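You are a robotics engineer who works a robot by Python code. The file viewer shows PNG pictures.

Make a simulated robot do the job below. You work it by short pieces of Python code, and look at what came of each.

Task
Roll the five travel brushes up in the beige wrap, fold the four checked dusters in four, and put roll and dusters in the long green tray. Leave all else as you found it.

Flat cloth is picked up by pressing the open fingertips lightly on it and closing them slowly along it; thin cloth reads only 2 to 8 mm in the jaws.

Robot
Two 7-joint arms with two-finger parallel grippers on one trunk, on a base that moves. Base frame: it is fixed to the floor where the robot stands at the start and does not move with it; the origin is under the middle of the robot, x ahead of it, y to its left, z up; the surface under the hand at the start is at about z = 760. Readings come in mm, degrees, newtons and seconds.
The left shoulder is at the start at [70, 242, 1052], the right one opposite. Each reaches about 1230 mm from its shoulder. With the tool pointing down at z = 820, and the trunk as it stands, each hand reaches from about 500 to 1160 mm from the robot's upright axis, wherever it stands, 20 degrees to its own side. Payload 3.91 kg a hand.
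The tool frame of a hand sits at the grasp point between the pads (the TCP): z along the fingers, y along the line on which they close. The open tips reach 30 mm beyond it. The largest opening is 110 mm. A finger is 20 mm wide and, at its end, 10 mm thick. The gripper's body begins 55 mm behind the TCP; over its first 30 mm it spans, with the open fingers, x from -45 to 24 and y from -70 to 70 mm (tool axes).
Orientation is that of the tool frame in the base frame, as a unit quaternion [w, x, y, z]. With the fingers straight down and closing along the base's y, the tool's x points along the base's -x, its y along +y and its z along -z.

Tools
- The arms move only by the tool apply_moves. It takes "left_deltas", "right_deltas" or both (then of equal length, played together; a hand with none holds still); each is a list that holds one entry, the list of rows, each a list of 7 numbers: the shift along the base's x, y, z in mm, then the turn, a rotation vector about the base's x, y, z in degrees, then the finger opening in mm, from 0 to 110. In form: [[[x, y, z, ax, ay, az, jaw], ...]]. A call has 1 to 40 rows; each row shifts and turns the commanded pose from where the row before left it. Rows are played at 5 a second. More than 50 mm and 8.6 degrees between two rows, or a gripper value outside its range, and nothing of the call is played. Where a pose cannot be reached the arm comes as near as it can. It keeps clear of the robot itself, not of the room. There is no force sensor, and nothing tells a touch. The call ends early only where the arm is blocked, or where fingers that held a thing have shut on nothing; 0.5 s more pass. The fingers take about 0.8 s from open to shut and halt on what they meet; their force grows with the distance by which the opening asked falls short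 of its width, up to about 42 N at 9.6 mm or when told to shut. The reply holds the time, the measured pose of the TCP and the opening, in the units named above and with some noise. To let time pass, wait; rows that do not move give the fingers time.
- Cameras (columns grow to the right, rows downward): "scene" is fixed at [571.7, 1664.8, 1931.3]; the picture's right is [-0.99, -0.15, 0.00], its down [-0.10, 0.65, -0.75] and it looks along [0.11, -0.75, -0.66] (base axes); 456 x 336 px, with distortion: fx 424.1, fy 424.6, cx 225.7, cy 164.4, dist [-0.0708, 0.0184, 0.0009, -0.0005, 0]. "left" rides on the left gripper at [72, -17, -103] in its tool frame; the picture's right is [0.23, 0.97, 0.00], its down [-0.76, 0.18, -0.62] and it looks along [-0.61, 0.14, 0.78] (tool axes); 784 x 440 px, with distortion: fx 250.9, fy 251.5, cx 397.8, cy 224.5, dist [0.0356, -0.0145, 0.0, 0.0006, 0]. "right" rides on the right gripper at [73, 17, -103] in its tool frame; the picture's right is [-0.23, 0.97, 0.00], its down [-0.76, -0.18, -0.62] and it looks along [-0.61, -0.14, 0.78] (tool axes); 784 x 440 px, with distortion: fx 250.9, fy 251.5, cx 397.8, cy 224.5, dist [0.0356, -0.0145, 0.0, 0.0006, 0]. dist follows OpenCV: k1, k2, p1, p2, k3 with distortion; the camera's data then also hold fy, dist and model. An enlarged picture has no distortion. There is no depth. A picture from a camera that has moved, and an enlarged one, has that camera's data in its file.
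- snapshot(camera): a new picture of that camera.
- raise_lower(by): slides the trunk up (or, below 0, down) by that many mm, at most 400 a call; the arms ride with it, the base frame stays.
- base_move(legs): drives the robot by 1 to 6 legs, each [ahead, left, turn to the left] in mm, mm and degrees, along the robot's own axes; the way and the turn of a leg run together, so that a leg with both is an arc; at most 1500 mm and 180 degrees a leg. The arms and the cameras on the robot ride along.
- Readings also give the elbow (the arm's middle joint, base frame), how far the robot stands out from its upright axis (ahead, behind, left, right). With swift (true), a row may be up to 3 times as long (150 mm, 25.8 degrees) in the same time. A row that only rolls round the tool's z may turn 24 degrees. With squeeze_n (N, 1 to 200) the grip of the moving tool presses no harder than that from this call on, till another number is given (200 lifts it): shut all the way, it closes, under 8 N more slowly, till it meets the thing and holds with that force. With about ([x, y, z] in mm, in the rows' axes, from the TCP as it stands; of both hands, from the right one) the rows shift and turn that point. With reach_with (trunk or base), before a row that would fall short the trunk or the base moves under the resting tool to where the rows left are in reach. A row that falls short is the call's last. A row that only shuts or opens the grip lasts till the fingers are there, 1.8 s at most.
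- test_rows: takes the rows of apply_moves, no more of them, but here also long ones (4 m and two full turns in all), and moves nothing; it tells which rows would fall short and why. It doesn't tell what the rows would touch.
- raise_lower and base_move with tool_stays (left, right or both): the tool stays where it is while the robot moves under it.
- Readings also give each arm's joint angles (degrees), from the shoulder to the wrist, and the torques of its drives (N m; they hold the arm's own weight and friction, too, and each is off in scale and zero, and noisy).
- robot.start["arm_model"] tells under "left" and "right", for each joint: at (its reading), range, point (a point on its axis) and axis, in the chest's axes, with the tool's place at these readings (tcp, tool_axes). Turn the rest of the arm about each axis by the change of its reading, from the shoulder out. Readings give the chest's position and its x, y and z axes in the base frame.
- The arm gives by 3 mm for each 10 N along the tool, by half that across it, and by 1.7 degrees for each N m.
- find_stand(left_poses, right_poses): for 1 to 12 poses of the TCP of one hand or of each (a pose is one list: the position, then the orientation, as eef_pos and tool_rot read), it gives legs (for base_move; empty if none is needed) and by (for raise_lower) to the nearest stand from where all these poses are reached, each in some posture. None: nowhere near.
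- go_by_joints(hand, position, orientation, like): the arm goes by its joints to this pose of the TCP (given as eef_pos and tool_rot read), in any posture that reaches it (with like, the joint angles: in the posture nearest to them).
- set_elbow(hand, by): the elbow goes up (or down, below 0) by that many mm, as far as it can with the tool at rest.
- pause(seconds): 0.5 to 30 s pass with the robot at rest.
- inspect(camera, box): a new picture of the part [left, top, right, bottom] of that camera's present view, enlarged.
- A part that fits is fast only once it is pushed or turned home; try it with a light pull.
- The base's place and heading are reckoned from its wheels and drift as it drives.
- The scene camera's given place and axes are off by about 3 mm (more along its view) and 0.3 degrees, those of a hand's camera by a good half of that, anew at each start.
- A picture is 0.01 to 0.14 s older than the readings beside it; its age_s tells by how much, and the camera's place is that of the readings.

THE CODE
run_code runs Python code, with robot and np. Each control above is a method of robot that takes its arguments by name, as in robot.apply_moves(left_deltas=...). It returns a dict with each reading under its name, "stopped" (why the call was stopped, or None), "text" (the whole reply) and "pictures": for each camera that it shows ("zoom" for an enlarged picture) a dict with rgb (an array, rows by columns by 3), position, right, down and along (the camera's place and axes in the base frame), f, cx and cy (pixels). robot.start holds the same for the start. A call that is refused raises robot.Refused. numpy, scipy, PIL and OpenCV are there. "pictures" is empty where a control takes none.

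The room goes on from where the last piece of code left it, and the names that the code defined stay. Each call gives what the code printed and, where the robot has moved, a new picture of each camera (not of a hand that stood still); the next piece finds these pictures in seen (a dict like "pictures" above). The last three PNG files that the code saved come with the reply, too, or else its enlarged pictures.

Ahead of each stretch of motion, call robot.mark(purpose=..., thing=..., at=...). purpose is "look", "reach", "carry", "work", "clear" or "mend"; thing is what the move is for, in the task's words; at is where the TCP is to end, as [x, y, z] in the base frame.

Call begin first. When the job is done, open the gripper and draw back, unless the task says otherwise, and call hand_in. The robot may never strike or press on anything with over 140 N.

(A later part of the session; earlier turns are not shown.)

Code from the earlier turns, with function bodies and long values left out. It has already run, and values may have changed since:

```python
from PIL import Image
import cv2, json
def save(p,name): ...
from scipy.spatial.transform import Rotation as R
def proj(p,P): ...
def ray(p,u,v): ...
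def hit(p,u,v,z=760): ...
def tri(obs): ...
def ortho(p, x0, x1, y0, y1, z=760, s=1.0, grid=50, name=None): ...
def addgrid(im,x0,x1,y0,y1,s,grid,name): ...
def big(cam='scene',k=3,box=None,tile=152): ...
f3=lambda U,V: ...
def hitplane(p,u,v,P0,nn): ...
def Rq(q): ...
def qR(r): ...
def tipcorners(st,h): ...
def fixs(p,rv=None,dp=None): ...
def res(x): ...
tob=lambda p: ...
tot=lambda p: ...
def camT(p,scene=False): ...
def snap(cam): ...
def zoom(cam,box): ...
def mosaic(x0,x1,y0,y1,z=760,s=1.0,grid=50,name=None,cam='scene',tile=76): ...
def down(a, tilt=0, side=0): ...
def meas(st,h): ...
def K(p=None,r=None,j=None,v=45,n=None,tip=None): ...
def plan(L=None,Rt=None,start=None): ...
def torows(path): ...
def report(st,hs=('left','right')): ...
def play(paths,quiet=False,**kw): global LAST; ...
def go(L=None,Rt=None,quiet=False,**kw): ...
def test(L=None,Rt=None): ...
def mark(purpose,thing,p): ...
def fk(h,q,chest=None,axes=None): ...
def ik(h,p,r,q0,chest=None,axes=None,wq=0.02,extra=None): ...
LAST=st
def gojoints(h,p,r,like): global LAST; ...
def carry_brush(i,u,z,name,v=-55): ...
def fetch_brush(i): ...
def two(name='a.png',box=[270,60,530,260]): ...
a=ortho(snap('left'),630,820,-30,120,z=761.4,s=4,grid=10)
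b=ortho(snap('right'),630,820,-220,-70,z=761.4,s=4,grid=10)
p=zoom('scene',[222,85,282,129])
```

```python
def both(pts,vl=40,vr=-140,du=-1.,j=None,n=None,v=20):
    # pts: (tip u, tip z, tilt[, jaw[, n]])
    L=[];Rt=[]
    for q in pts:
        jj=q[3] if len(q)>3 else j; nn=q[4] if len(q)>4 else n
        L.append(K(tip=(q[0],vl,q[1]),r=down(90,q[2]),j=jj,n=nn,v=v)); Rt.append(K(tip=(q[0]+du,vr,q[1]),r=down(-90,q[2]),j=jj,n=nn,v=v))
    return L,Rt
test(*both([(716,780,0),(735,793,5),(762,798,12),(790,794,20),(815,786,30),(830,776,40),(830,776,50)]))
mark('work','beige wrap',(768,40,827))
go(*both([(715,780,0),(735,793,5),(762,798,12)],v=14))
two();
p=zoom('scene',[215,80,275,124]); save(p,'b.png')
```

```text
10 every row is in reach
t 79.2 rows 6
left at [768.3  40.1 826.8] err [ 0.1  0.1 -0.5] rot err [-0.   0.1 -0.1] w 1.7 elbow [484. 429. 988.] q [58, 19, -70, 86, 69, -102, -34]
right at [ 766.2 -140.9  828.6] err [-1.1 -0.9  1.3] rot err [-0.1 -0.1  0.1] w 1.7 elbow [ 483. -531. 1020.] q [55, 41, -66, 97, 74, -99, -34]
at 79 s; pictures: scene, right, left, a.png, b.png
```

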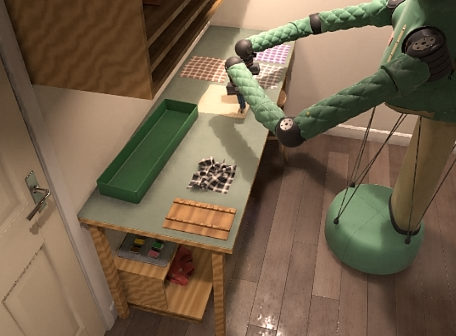

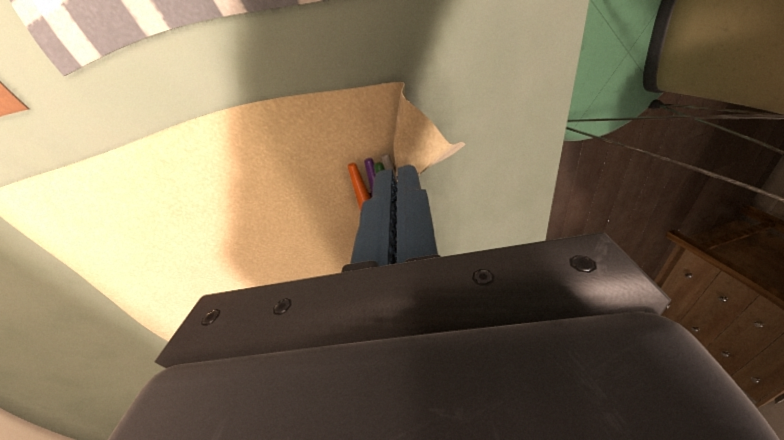

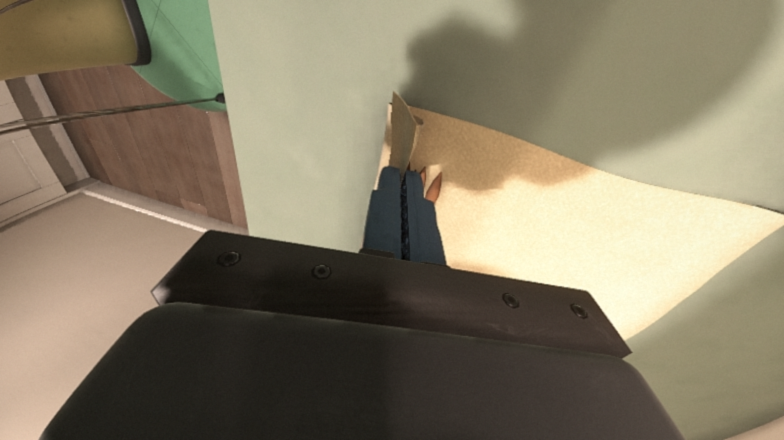

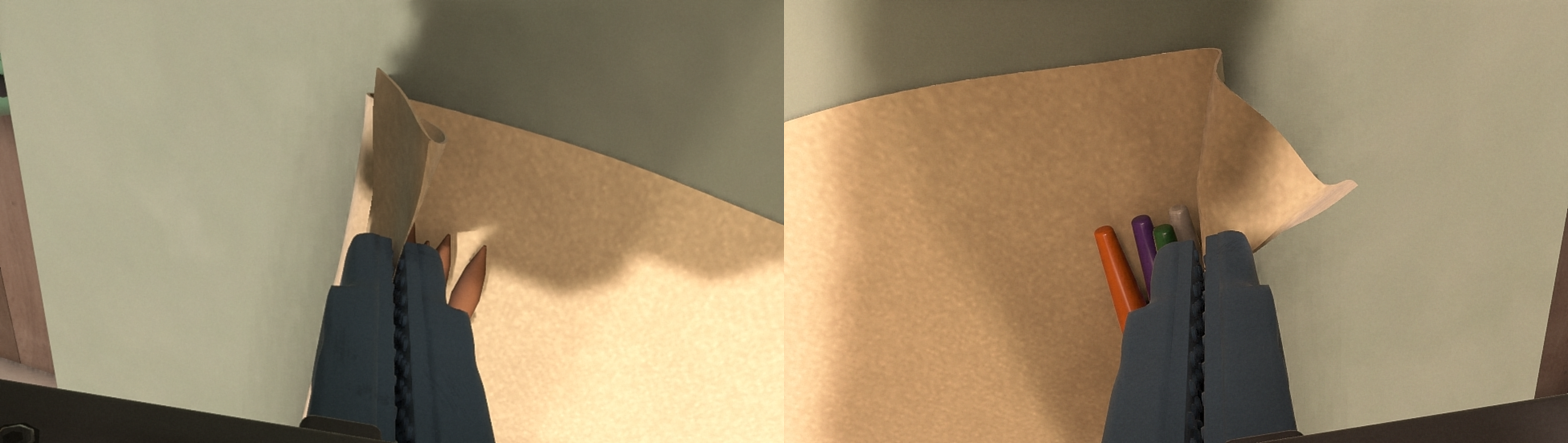

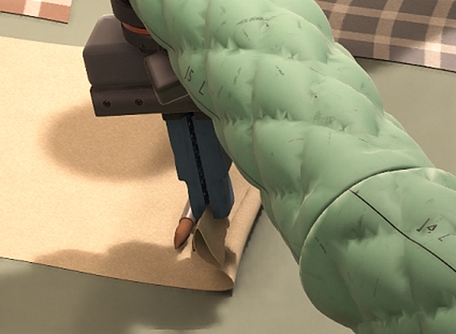

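```python
mark('work','beige wrap',(823,40,813))
go(*both([(790,795,22),(810,788,32)],v=14))
two();
p=zoom('scene',[210,80,270,124]); save(p,'b.png')
a=ortho(snap('left'),700,900,-30,120,z=767,s=4,grid=10)
b=ortho(snap('right'),700,900,-220,-70,z=767,s=4,grid=10)
Image.fromarray(np.hstack([a,b])).save('c.png')
```

```text
t 80.8 rows 5
left at [825.3  40.6 813.8] err [-0.6  0.6  0.4] rot err [-0.3 -0.  -0.1] w 1.7 elbow [ 538.  364. 1055.] q [68, 11, -81, 62, 91, -106, -44]
right at [ 823.2 -141.1  815.1] err [-1.7 -1.1  1.7] rot err [0.  0.  0.2] w 1.7 elbow [ 542. -469. 1058.] q [64, 34, -77, 76, 93, -105, -43]
at 81 s; pictures: scene, right, left, a.png, b.png, c.png
```

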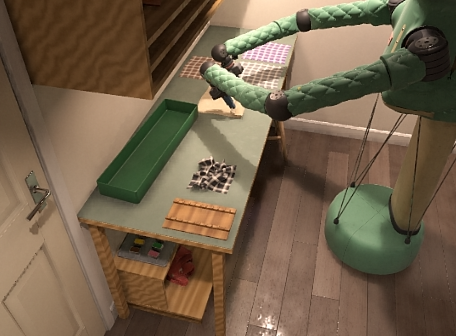

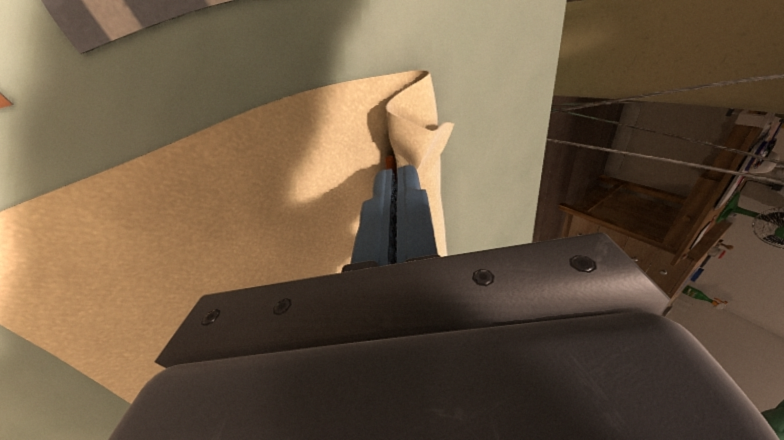

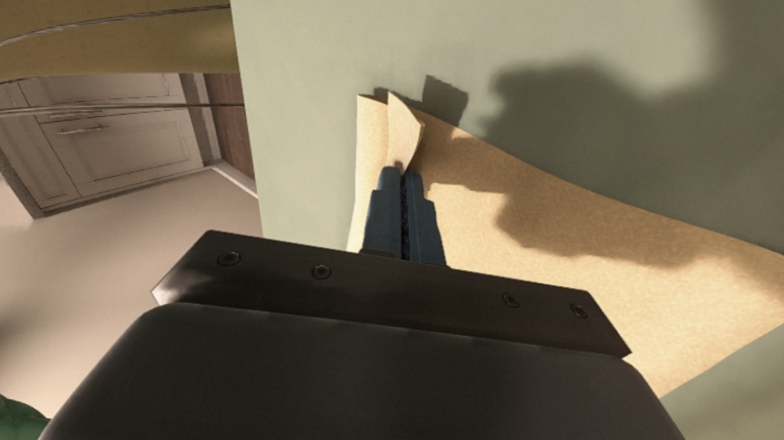

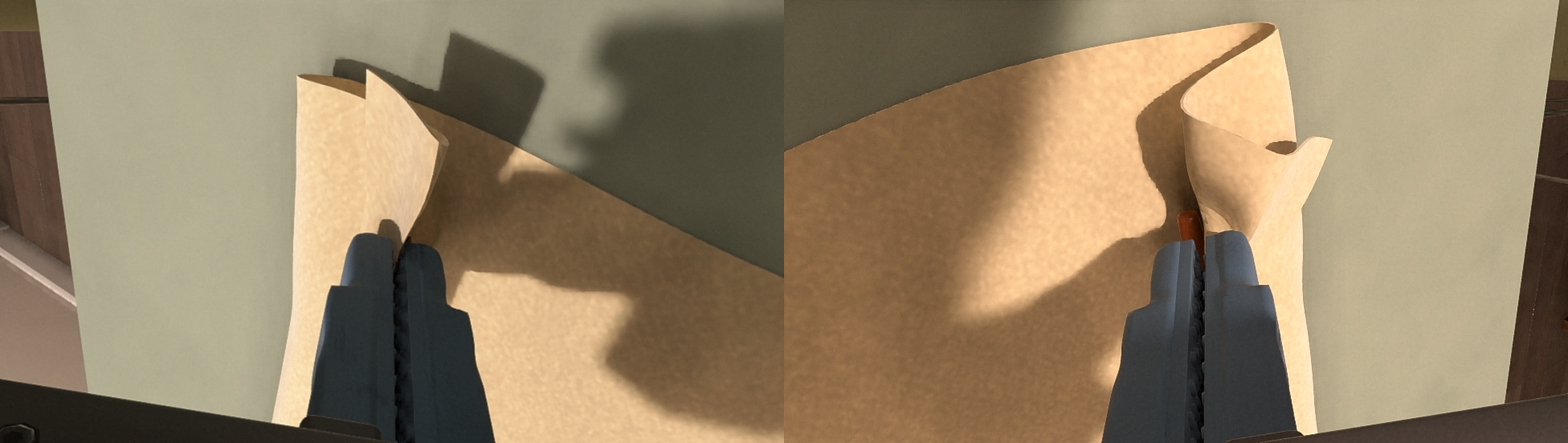

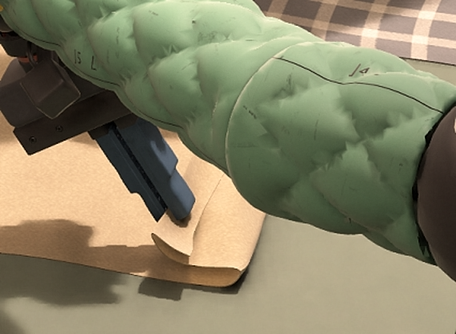

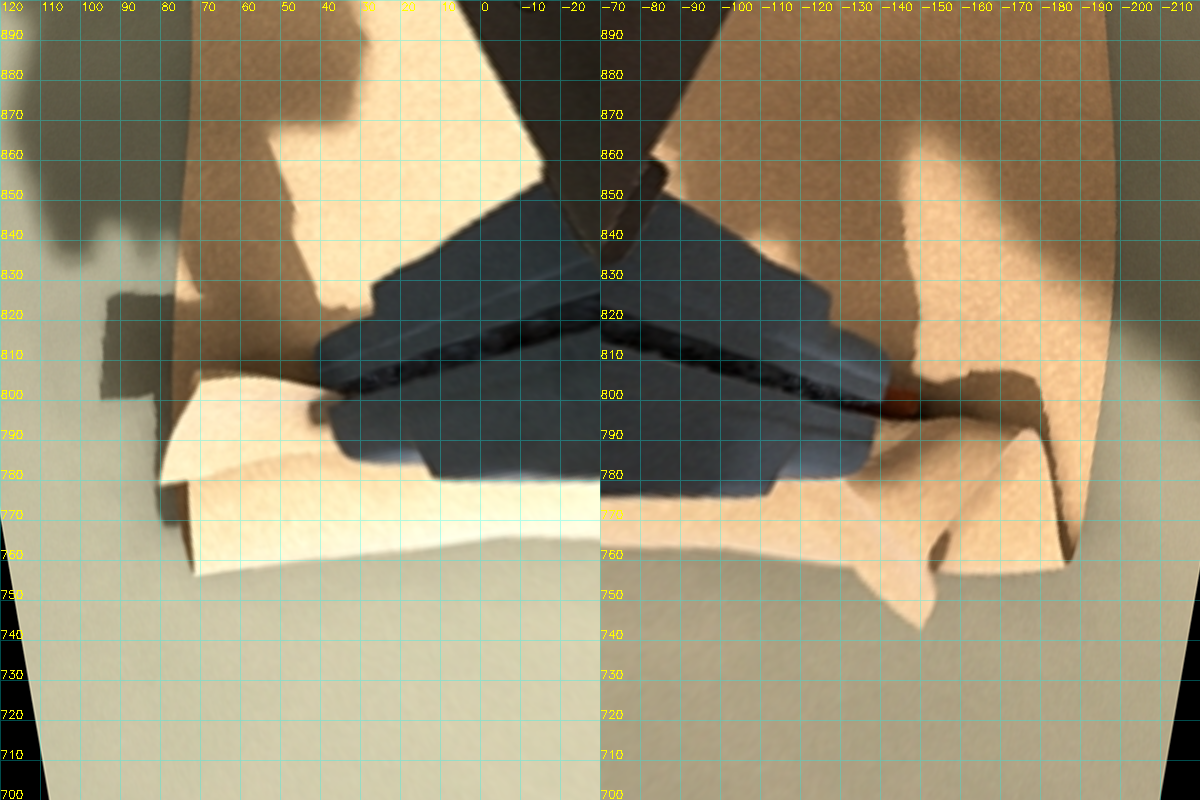

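```python
go(*both([(817,780,40),(820,771,45)],v=10))
two();
mark('clear','beige wrap',(860,40,812))
go(*both([(817,775,45,12,2),(838,780,40,16),(850,795,28,22)],v=16))
p=zoom('scene',[210,80,270,124]); save(p,'b.png')
a=ortho(snap('left'),720,920,-30,120,z=767,s=4,grid=10)
b=ortho(snap('right'),720,920,-220,-70,z=767,s=4,grid=10)
Image.fromarray(np.hstack([a,b])).save('c.png')
```

```text
t 81.9 rows 3
left at [841.9  40.2 792. ] err [ 0.6  0.2 -0.2] rot err [-0.2 -0.2  0. ] w 1.7 elbow [ 551.  298. 1061.] q [69, 4, -86, 45, 100, -113, -52]
right at [ 839.9 -141.5  793.5] err [-0.3 -1.5  1.3] rot err [0.2 0.  0.1] w 1.7 elbow [ 571. -421. 1079.] q [69, 29, -88, 62, 106, -109, -49]
t 84.2 rows 5
left at [863.7  41.3 821.8] err [-0.3  1.3  0.3] rot err [0.3 0.3 0.2] w 21.8 elbow [ 556.  347. 1094.] q [73, 9, -87, 56, 94, -101, -47]
right at [ 861.2 -141.3  823.5] err [-1.9 -1.3  2. ] rot err [0.3 0.1 0.2] w 21.8 elbow [ 570. -457. 1124.] q [74, 33, -91, 72, 100, -96, -46]
at 84 s; pictures: scene, right, left, a.png, b.png, c.png
```

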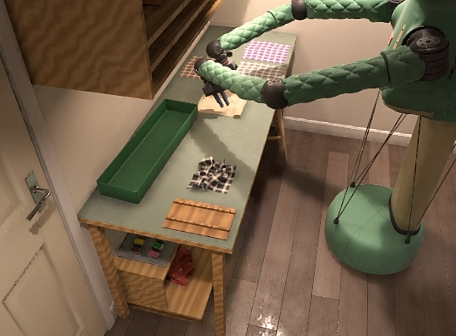

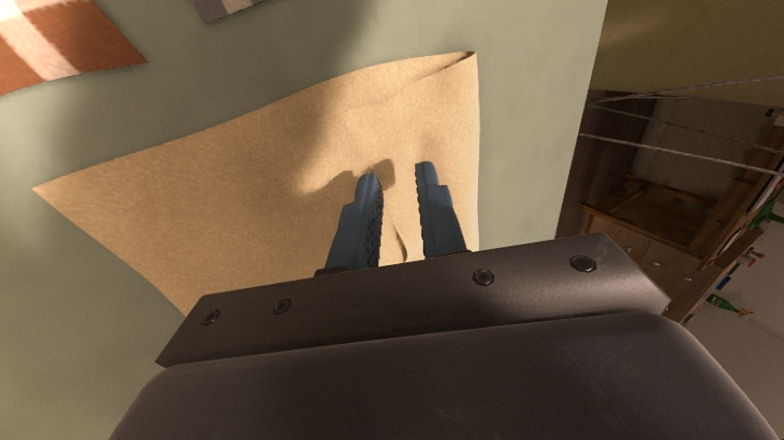

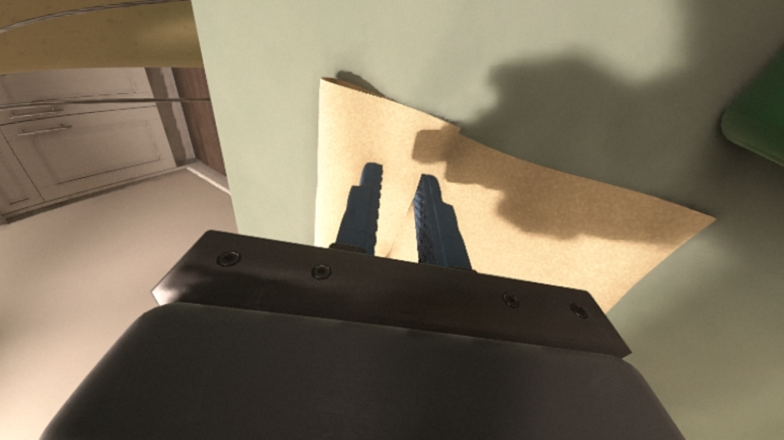

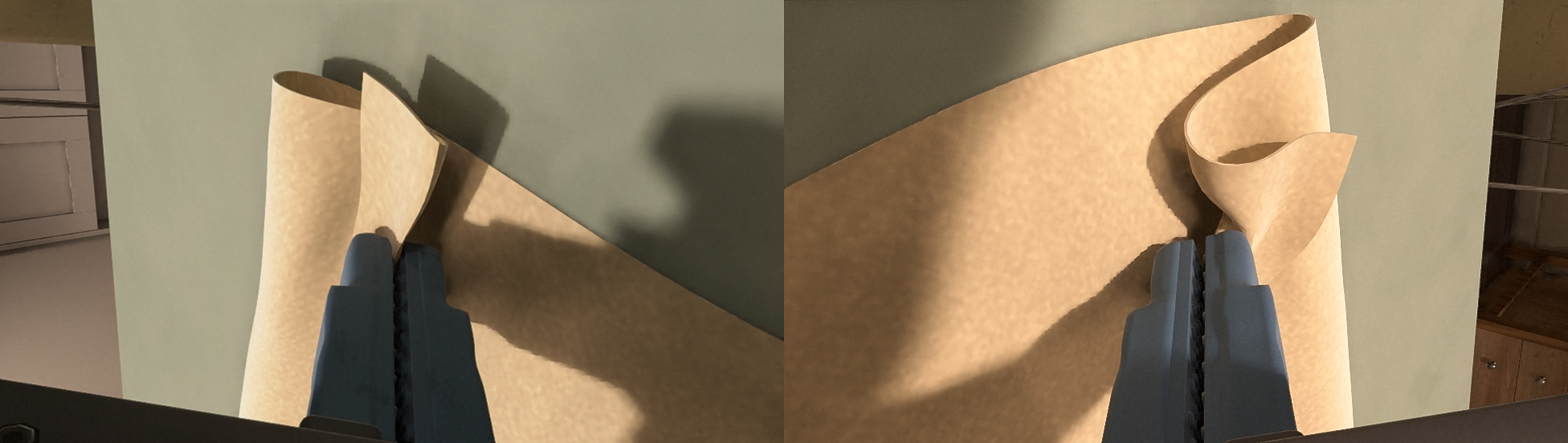

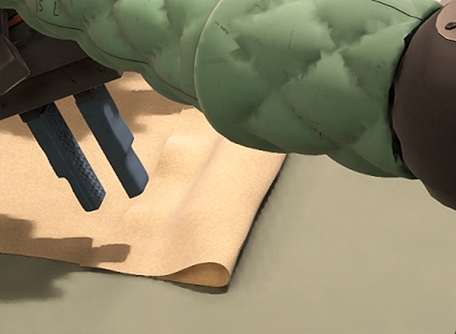

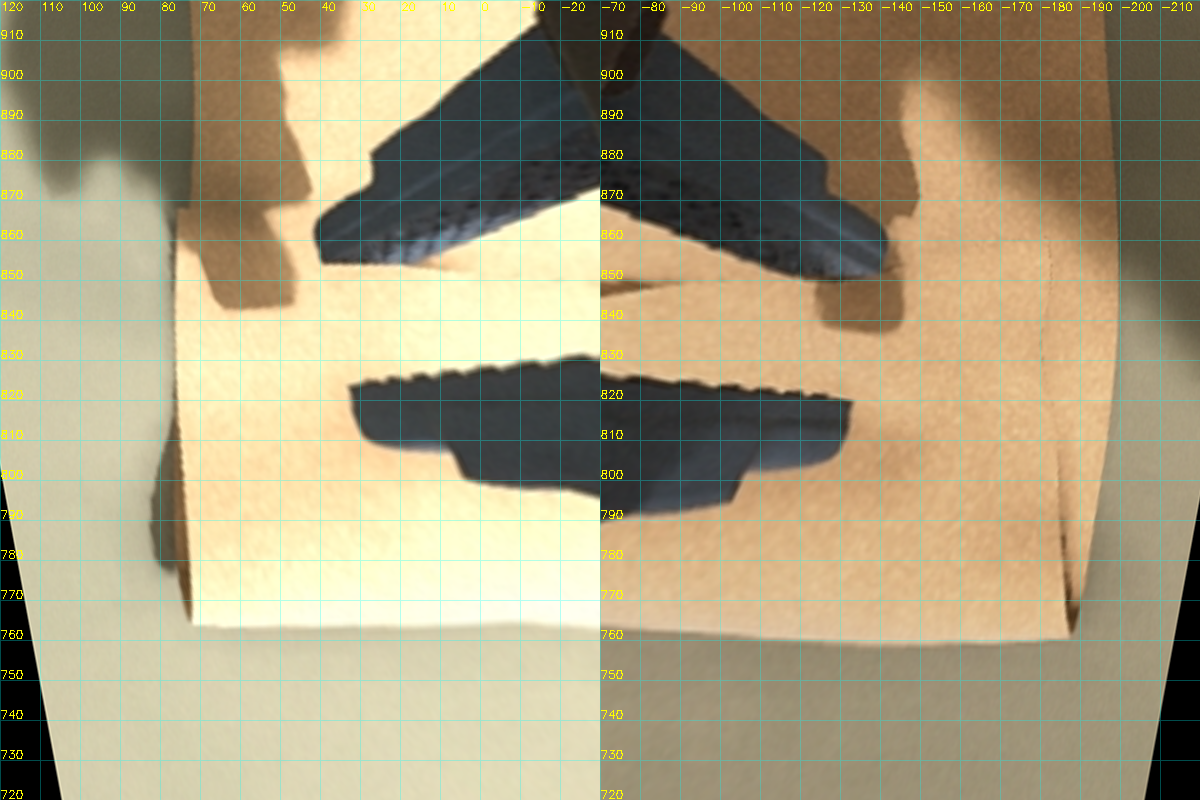

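```python
VL,VR=3.,-117.
LEAN=0
def rr(h,tilt,lean=None):
    lean=LEAN if lean is None else lean
    return R.from_rotvec([0,tilt,0],degrees=True)*down(90 if h=='left' else -90,0,lean if h=='left' else -lean)
OFF={'left':np.array([0,-.3,0]),'right':np.array([1.2,1.1,-1.2])}
def KP(h,u,z,tilt,e,j=None,lat=0,n=None,v=None,sp=30):
    # (u,z): roll axis; tips reach e beyond it; lat: shift of the jaws' middle toward the far finger
    t=np.radians(tilt); d=np.array([-np.sin(t),0,-np.cos(t)]); l=np.array([np.cos(t),0,-np.sin(t)])
    vv=(VL if h=='left' else VR) if v is None else v
    return K(tip=np.array([u,vv,z])+e*d+lat*l+OFF[h],r=rr(h,tilt),j=j,n=n,v=sp)
for LEAN in (0,8):
    L=[KP('left',790,805,0,9,64),KP('left',790,772,-2,9),KP('left',800,790,25,9),KP('left',805,799,45,9),KP('left',805,799,45,9),KP('left',805,799,45,9)]+[KP('left',805,799,t,15) for t in (15,-15,-45)]
    Rt=[KP('right',790,805,0,9,64),KP('right',790,772,-2,9),KP('right',800,790,25,9),KP('right',805,799,45,9),KP('right',805,799,0,12),KP('right',805,799,-45,15)]+[KP('right',805,799,t,15) for t in (-15,15,50)]
    test(L,Rt)
p=zoom('scene',[225,100,255,122]); save(p,'a.png')
mosaic(730,1030,-220,120,z=762,s=3,grid=20,name='b.png');
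```

```text
36 every row is in reach
36 every row is in reach
at 84 s; pictures: scene, a.png, b.png
```

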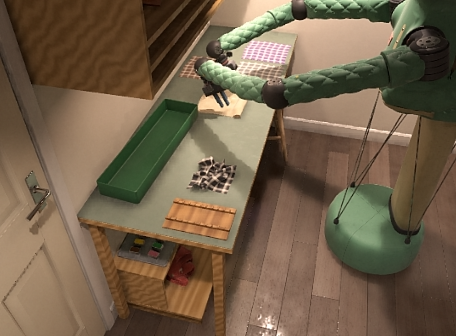

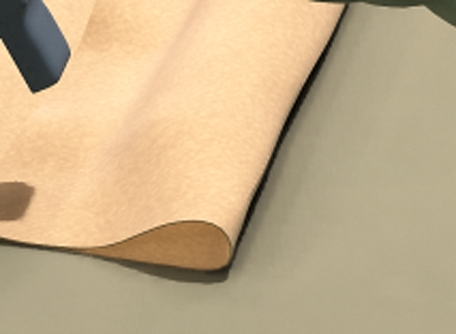

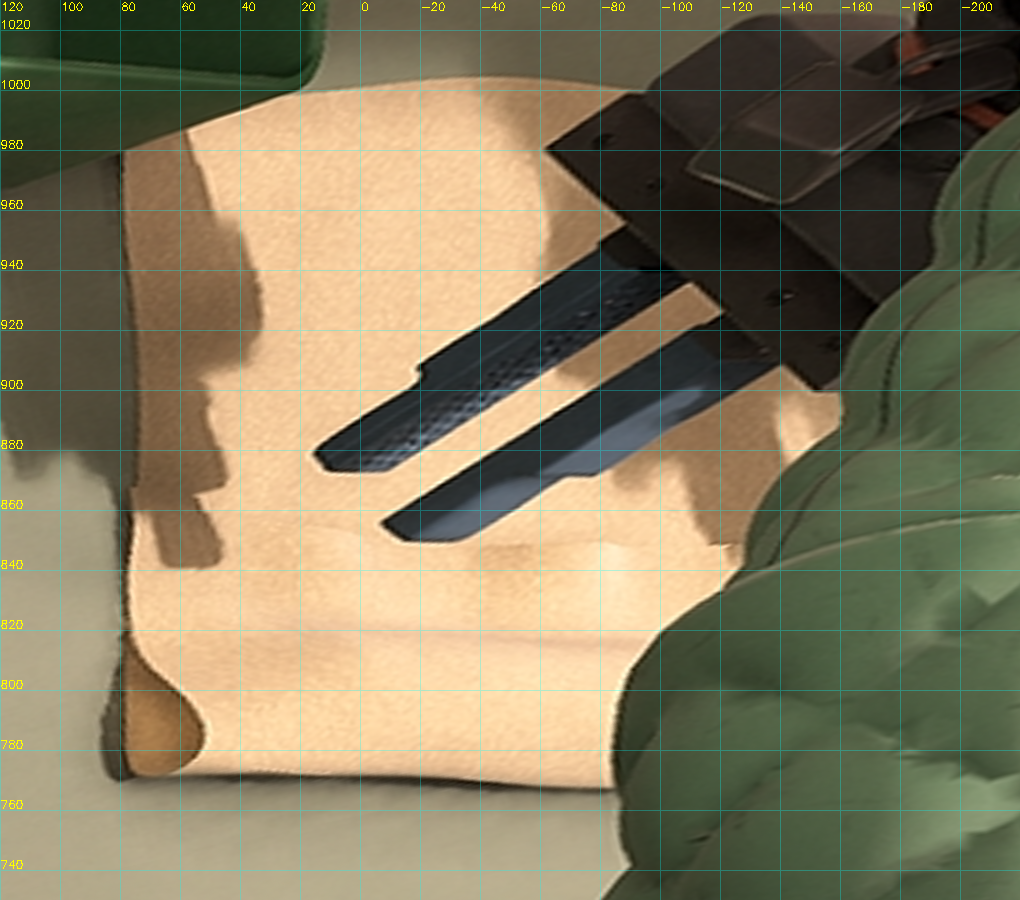

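```python
LEAN=0
mark('reach','beige wrap with brushes',(793,VL,793))
L=[KP('left',815,812,12,9,60,v=18),KP('left',793,800,0,9,72),KP('left',793,771.5,-1.5,9,n=3)]
Rt=[KP('right',812,812,12,9,60,v=-125),KP('right',789,800,0,9,72),KP('right',789,771.5,-1.5,9,n=3)]
go(L,Rt)
two('a.png',[230,40,570,290]);
```

```text
t 86.8 rows 7
left at [792.7   2.8 791.9] err [ 0.2  0.1 -0.6] rot err [-0.1  0.2 -0. ] w 72.4 elbow [ 529.  429. 1083.] q [71, 18, -92, 86, 71, -80, -26]
right at [ 788.8 -117.1  792.3] err [-0.8 -1.2  1. ] rot err [ 0.3  0.3 -0.1] w 72.1 elbow [ 526. -533. 1122.] q [72, 42, -94, 98, 73, -75, -26]
at 87 s; pictures: scene, right, left, a.png
```

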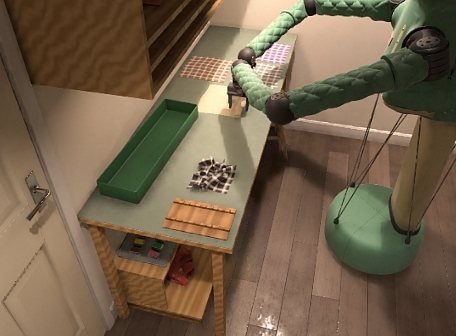

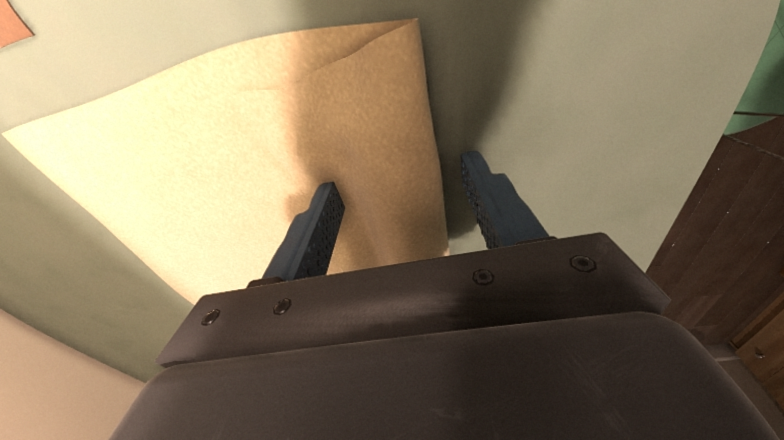

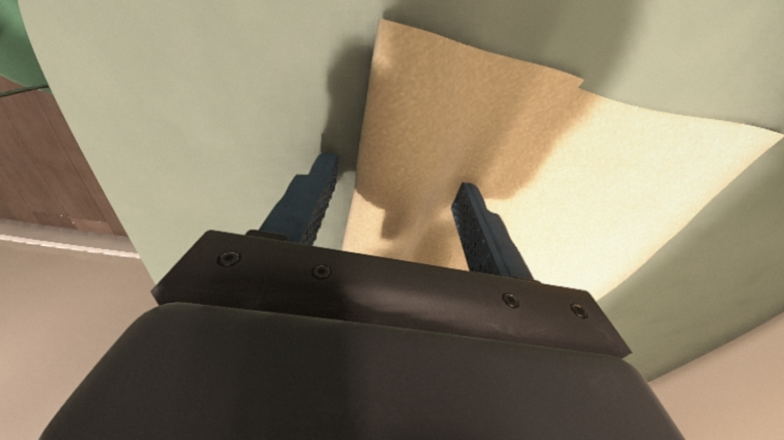

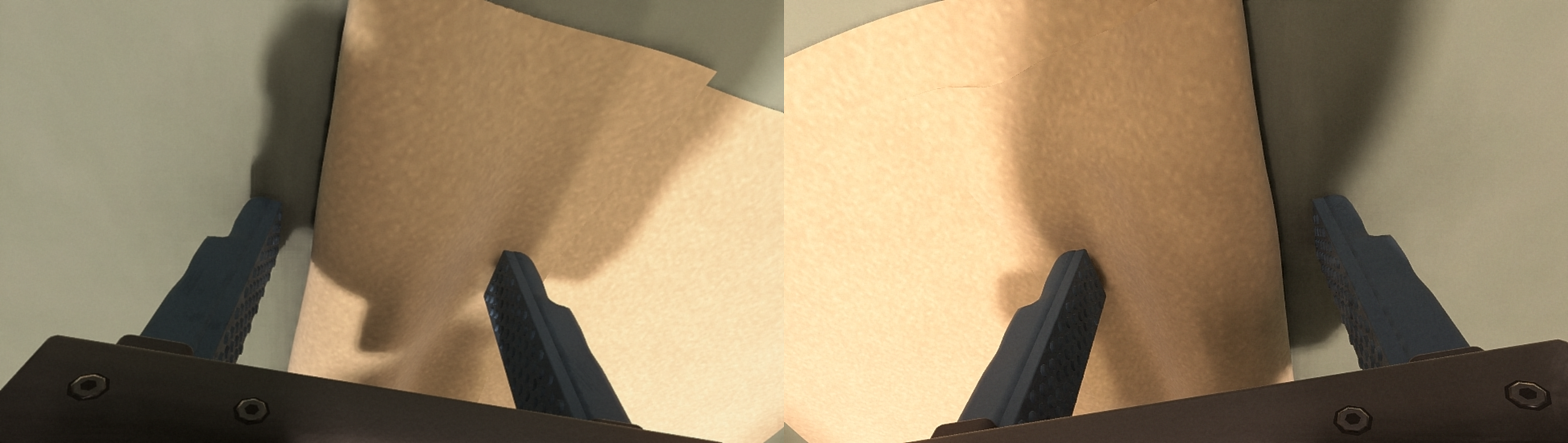

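```python
mark('work','beige wrap with brushes',(793,VL,793))
go([KP('left',793,772,-1,9,20,n=5)],[KP('right',789,772,-1,9,20,n=5)],squeeze_n=14)
two('a.png',[230,20,570,270]);
p=zoom('scene',[215,85,265,122]); save(p,'b.png')
```

```text
t 88.4 rows 5
left at [792.8   3.2 793.1] err [0.2 0.5 0.1] rot err [ 0.1 -0.  -0. ] w 51.7 elbow [ 530.  428. 1083.] q [72, 18, -92, 86, 71, -80, -26]
right at [ 788.6 -116.5  793.5] err [-1.3 -0.6  1.7] rot err [ 0.   0.  -0.1] w 51.3 elbow [ 527. -532. 1122.] q [73, 42, -94, 98, 73, -75, -26]
at 89 s; pictures: scene, right, left, a.png, b.png
```

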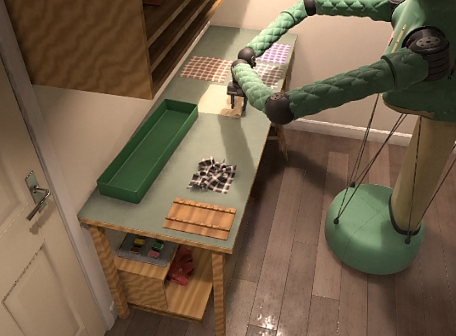

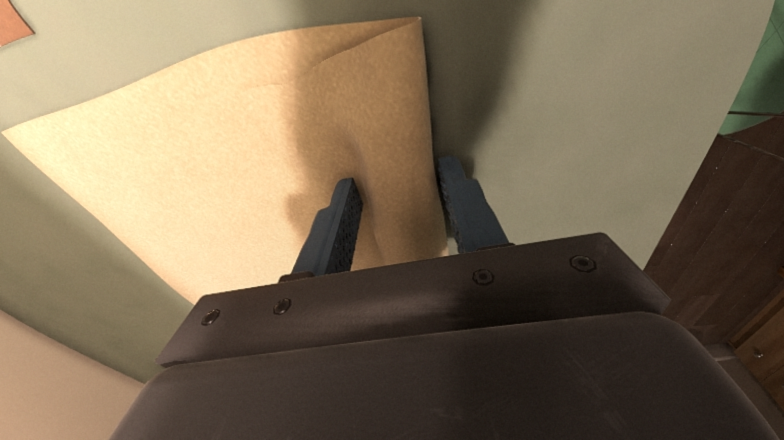

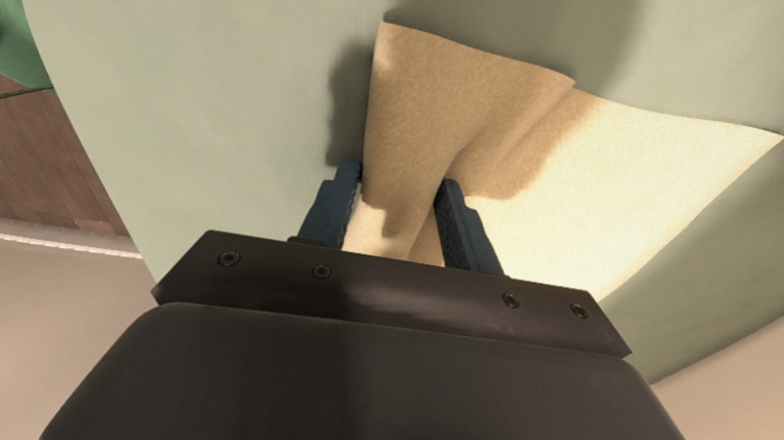

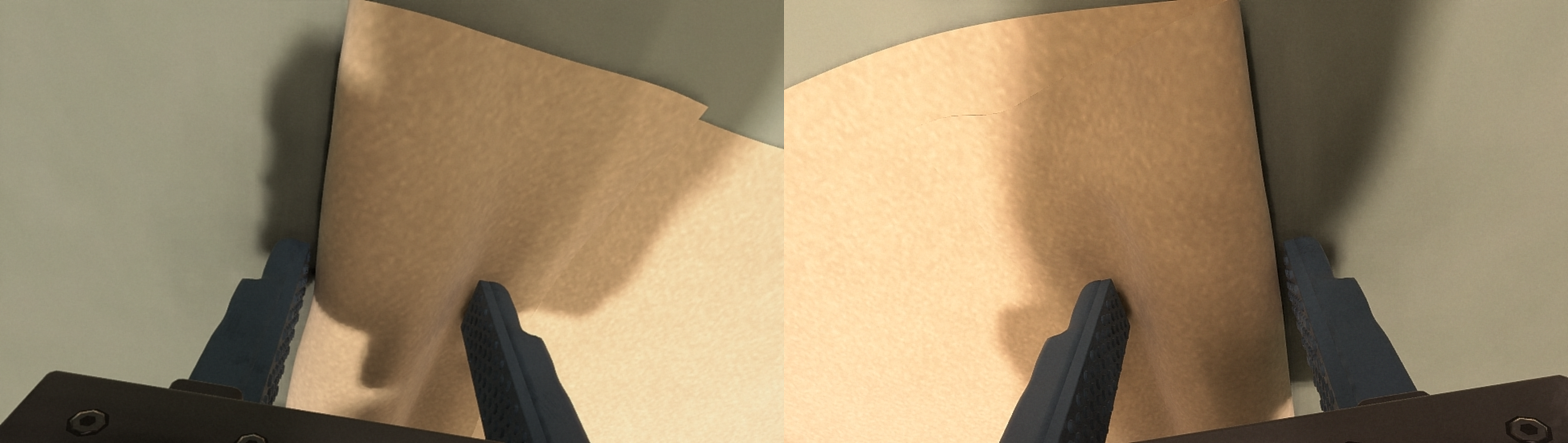

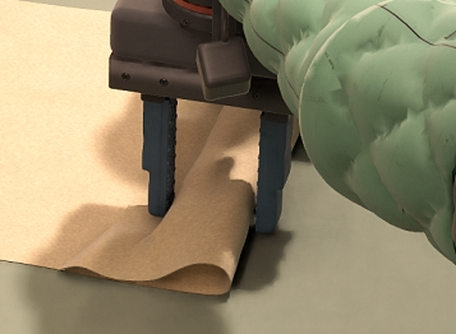

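```python
def wait(s=.5):
    global LAST
    LAST=robot.pause(seconds=s); print(LAST['time_s']); report(LAST)
wait()
two('a.png',[230,20,570,270]);
p=zoom('scene',[215,85,265,122]); save(p,'b.png')
```

```text
90.5
left at [792.2   2.9 792.8] err [-0.4  0.2 -0.2] rot err [ 0.1 -0.1 -0.2] w 34.0 elbow [ 529.  429. 1083.] q [71, 18, -92, 86, 71, -80, -26]
right at [ 788.9 -116.9  793.3] err [-0.9 -1.   1.5] rot err [ 0.   0.  -0.2] w 33.7 elbow [ 528. -532. 1126.] q [73, 42, -95, 98, 74, -75, -26]
at 91 s; pictures: scene, right, left, a.png, b.png
```

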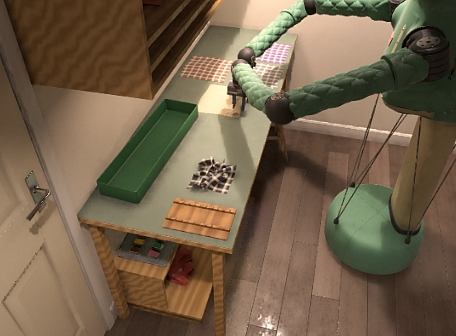

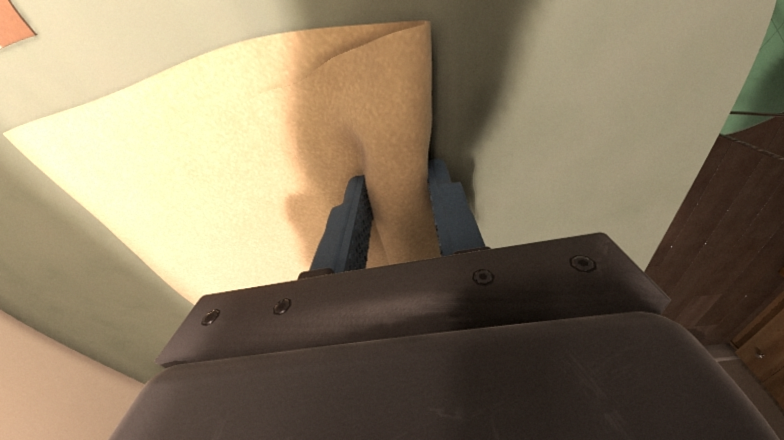

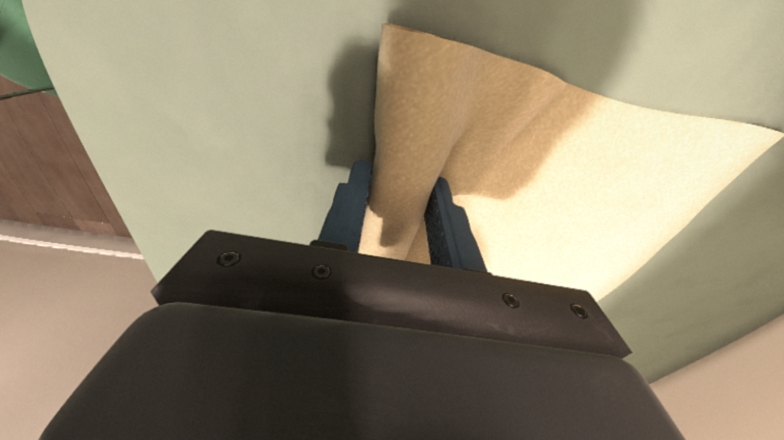

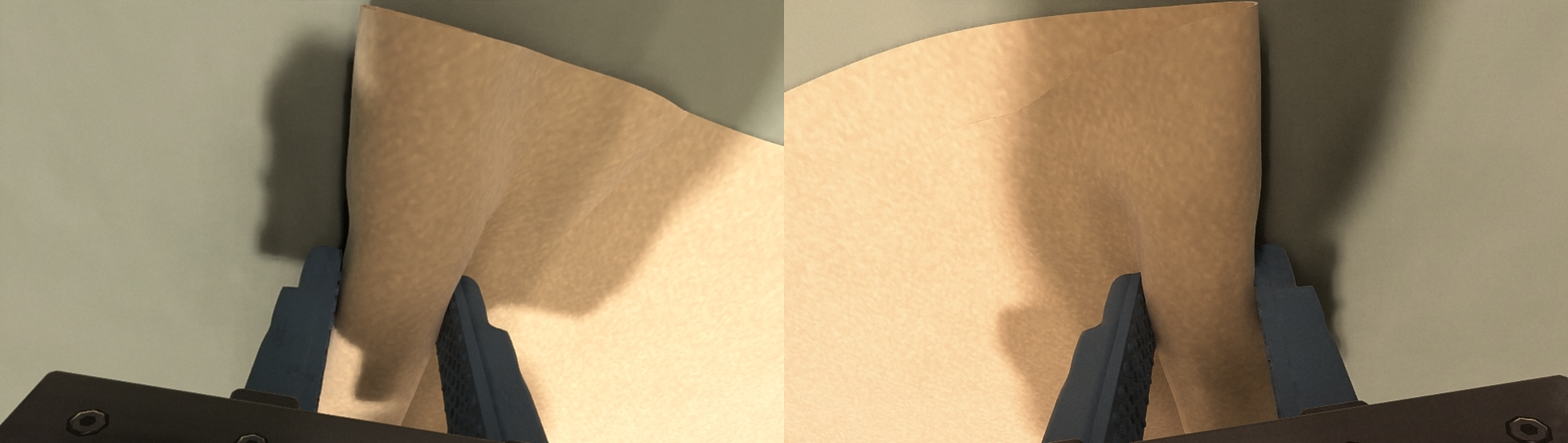

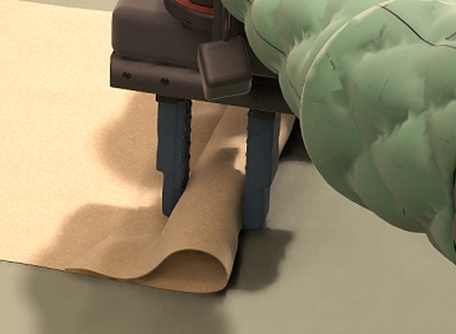

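```python
mark('work','beige wrap with brushes',(821,VL,812))
go([KP('left',799,786,22,12),KP('left',808,798,48,12)],[KP('right',796,786,22,12),KP('right',806,798,48,12)])
two('a.png',[230,20,570,270]);
p=zoom('scene',[215,85,265,122]); save(p,'b.png')
```

```text
t 93.0 rows 7
left at [821.9   3.2 809.5] err [ 0.6  0.5 -0.5] rot err [-0.   0.1 -0.3] w 33.7 elbow [ 559.  287. 1078.] q [72, 3, -91, 47, 108, -112, -48]
right at [ 819.2 -116.8  809.8] err [-1.3 -0.9  1. ] rot err [ 0.2  0.1 -0. ] w 33.7 elbow [ 581. -418. 1105.] q [73, 29, -94, 66, 114, -108, -46]
at 93 s; pictures: scene, right, left, a.png, b.png
```

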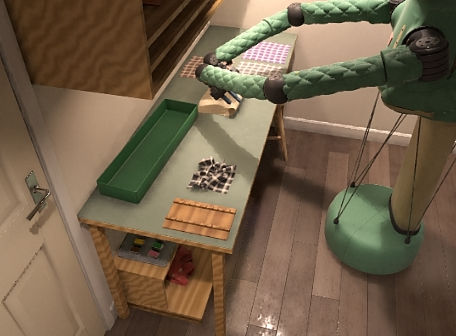

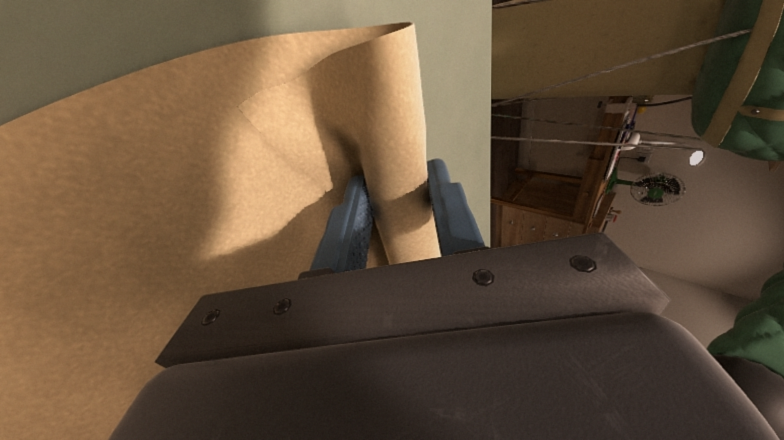

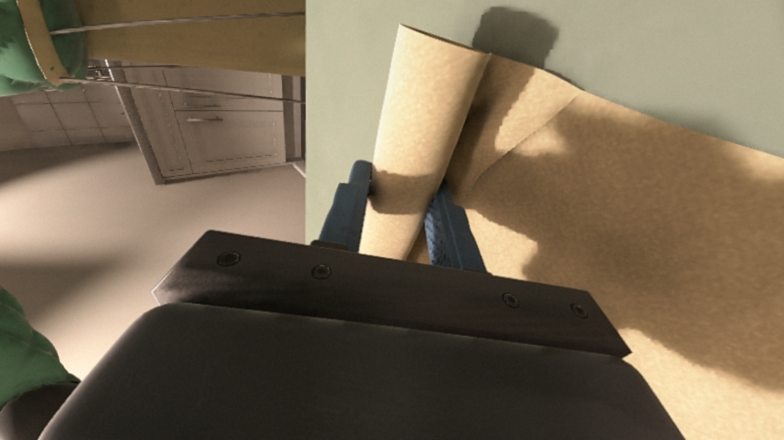

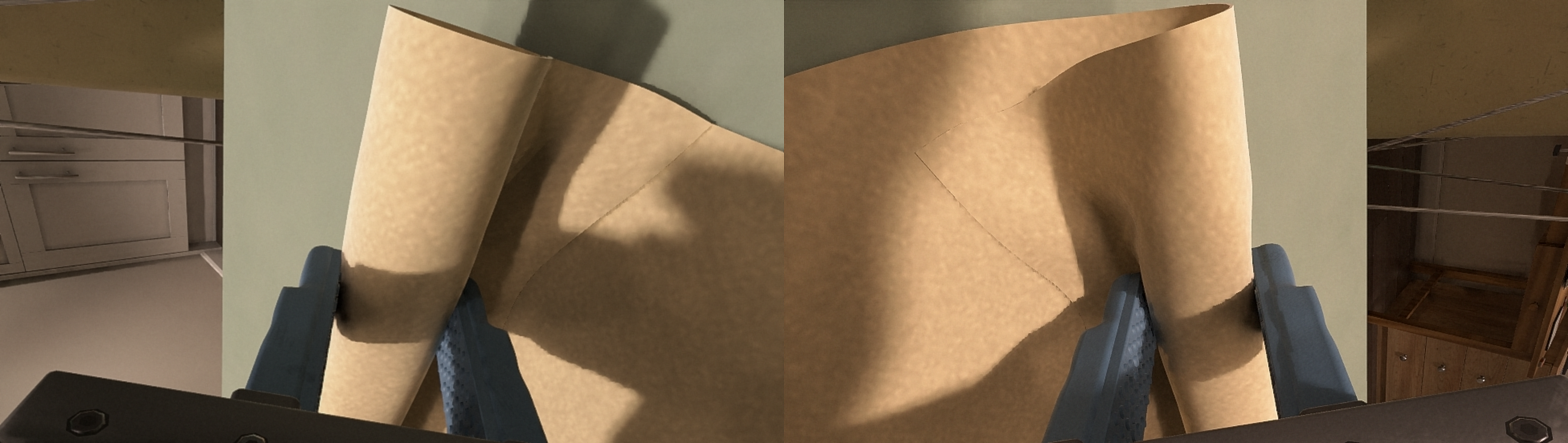

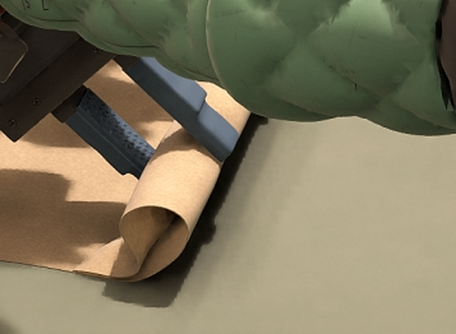

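```python
U0,Z0=807,800
mark('reach','beige wrap with brushes',(U0-10,VR,Z0+10))
Rt=[KP('right',806,798,48,12,50,lat=-3,n=2)]+[KP('right',U0,Z0,t,e,54) for t,e in((25,12),(0,13),(-25,14),(-45,15))]
L=[K(),KP('left',U0+1,Z0,48,12)]
go(L,Rt)
two('a.png',[230,20,570,270]);
p=zoom('scene',[215,85,265,122]); save(p,'b.png')
```

```text
t 96.9 rows 15
left at [821.9   2.5 811.7] err [ 0.5 -0.2 -0.3] rot err [ 0.1  0.1 -0.1] w 33.3 elbow [ 560.  285. 1079.] q [72, 3, -91, 46, 108, -113, -48]
right at [ 796.6 -116.2  810.8] err [-1.  -0.3  1.4] rot err [-0.1 -0.1  0.2] w 54.4 elbow [ 500. -564. 1114.] q [71, 46, -101, 112, 19, -68, 2]
at 97 s; pictures: scene, right, a.png, b.png
```

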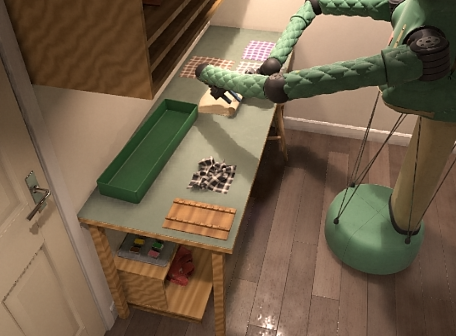

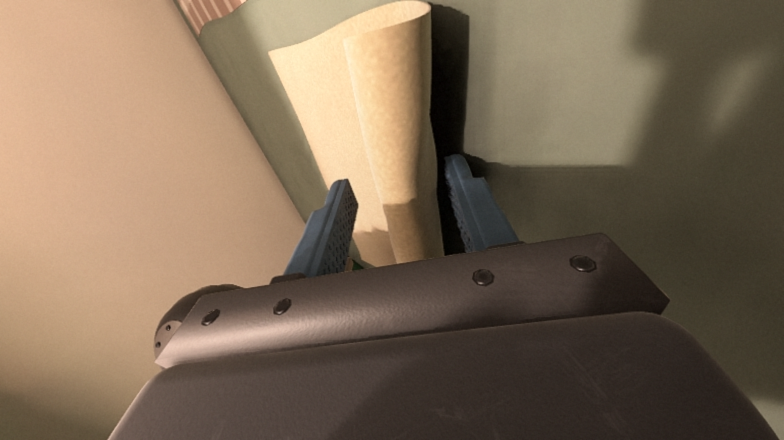

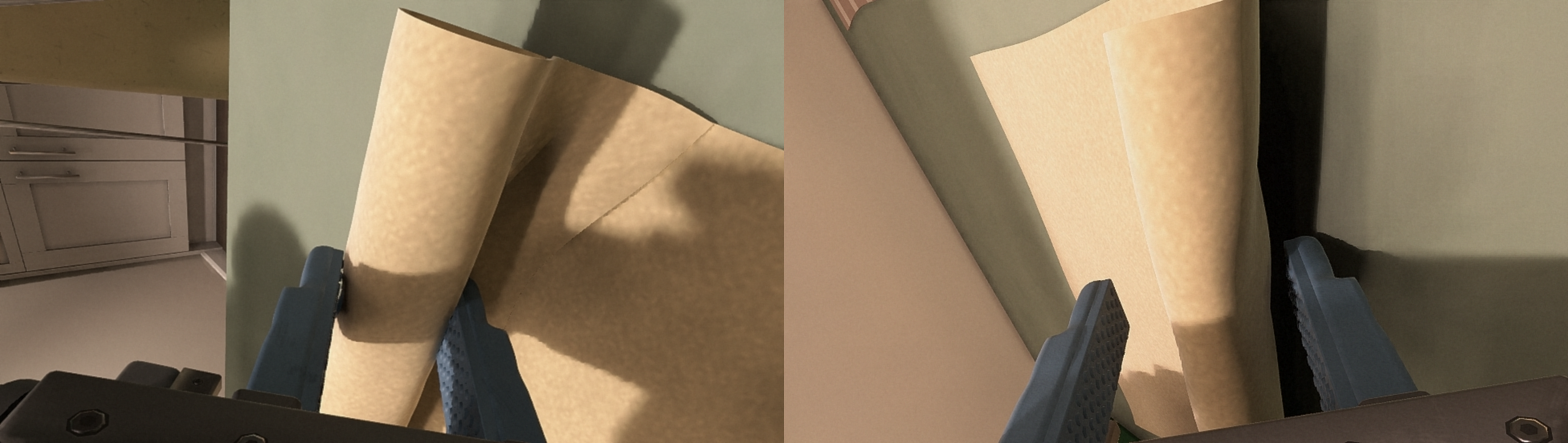

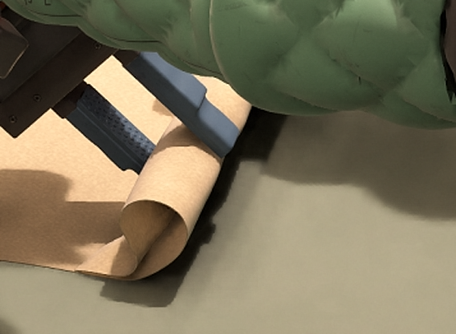

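```python
mark('work','beige wrap with brushes',(U0-10,VR,Z0+10))
go(None,[K(j=0,n=1)],squeeze_n=10)
two('a.png',[230,20,570,270]);
p=zoom('left',[330,130,470,230]); save(p,'b.png')
```

```text
t 100.0 rows 1
right at [ 795.8 -116.7  811.3] err [-1.8 -0.8  1.9] rot err [0.1 0.2 0.4] w 13.9 elbow [ 501. -564. 1119.] q [72, 46, -102, 112, 20, -67, 3]
at 101 s; pictures: scene, right, a.png, b.png
```

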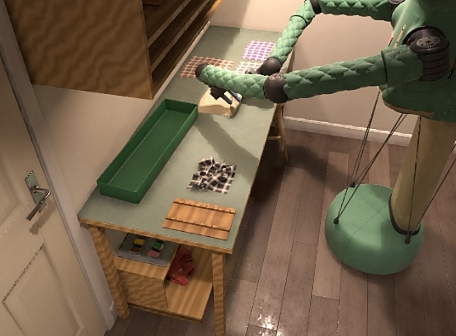

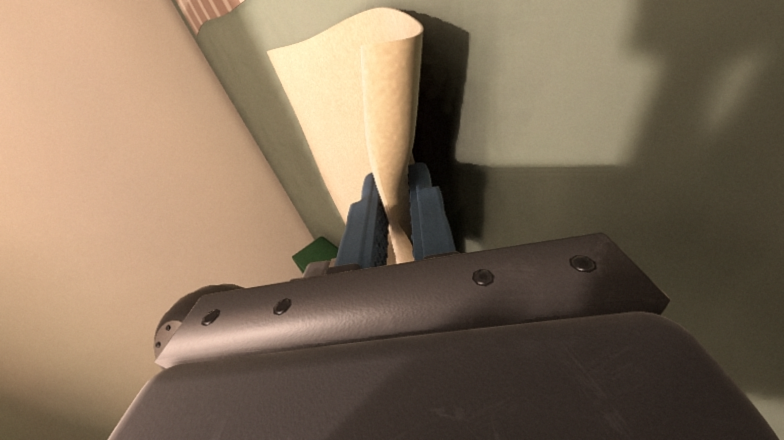

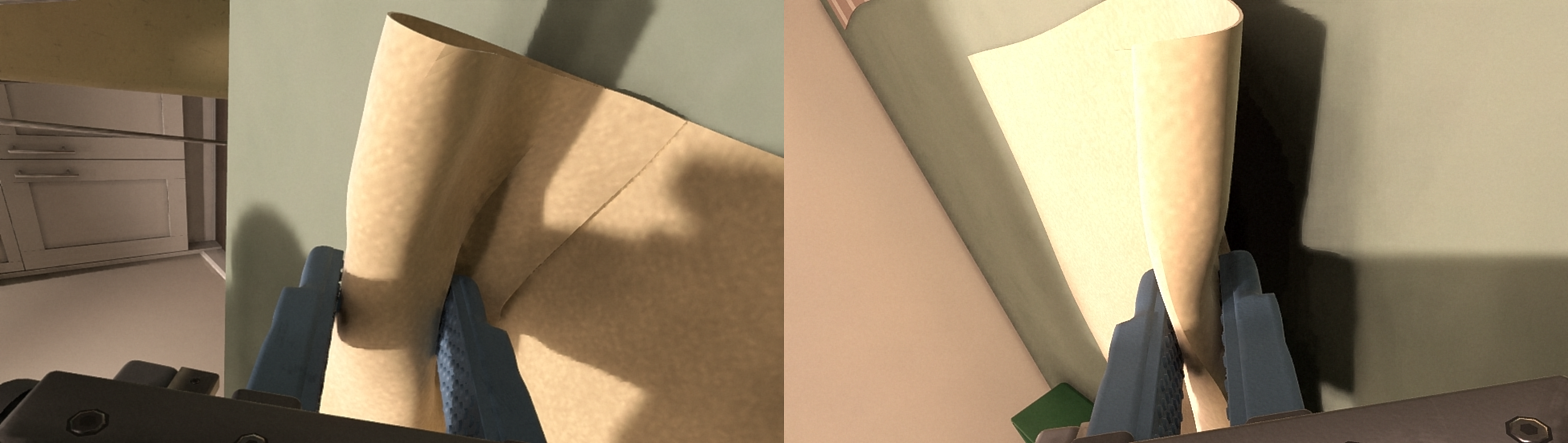

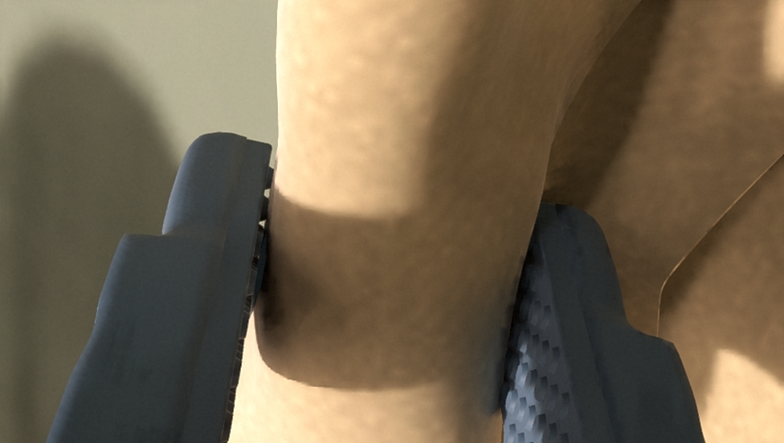

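```python
print(LAST['left_width'],LAST['right_width'])
p=zoom('scene',[215,85,265,122]); a=cv2.resize(p['rgb'],None,fx=2,fy=2,interpolation=cv2.INTER_CUBIC); Image.fromarray(a).save('a.png')
p=zoom('right',[310,130,490,270]); save(p,'b.png')
p=zoom('left',[330,170,510,270]); save(p,'c.png')
```

```text
33.3 13.9
at 103 s; pictures: a.png, b.png, c.png
```

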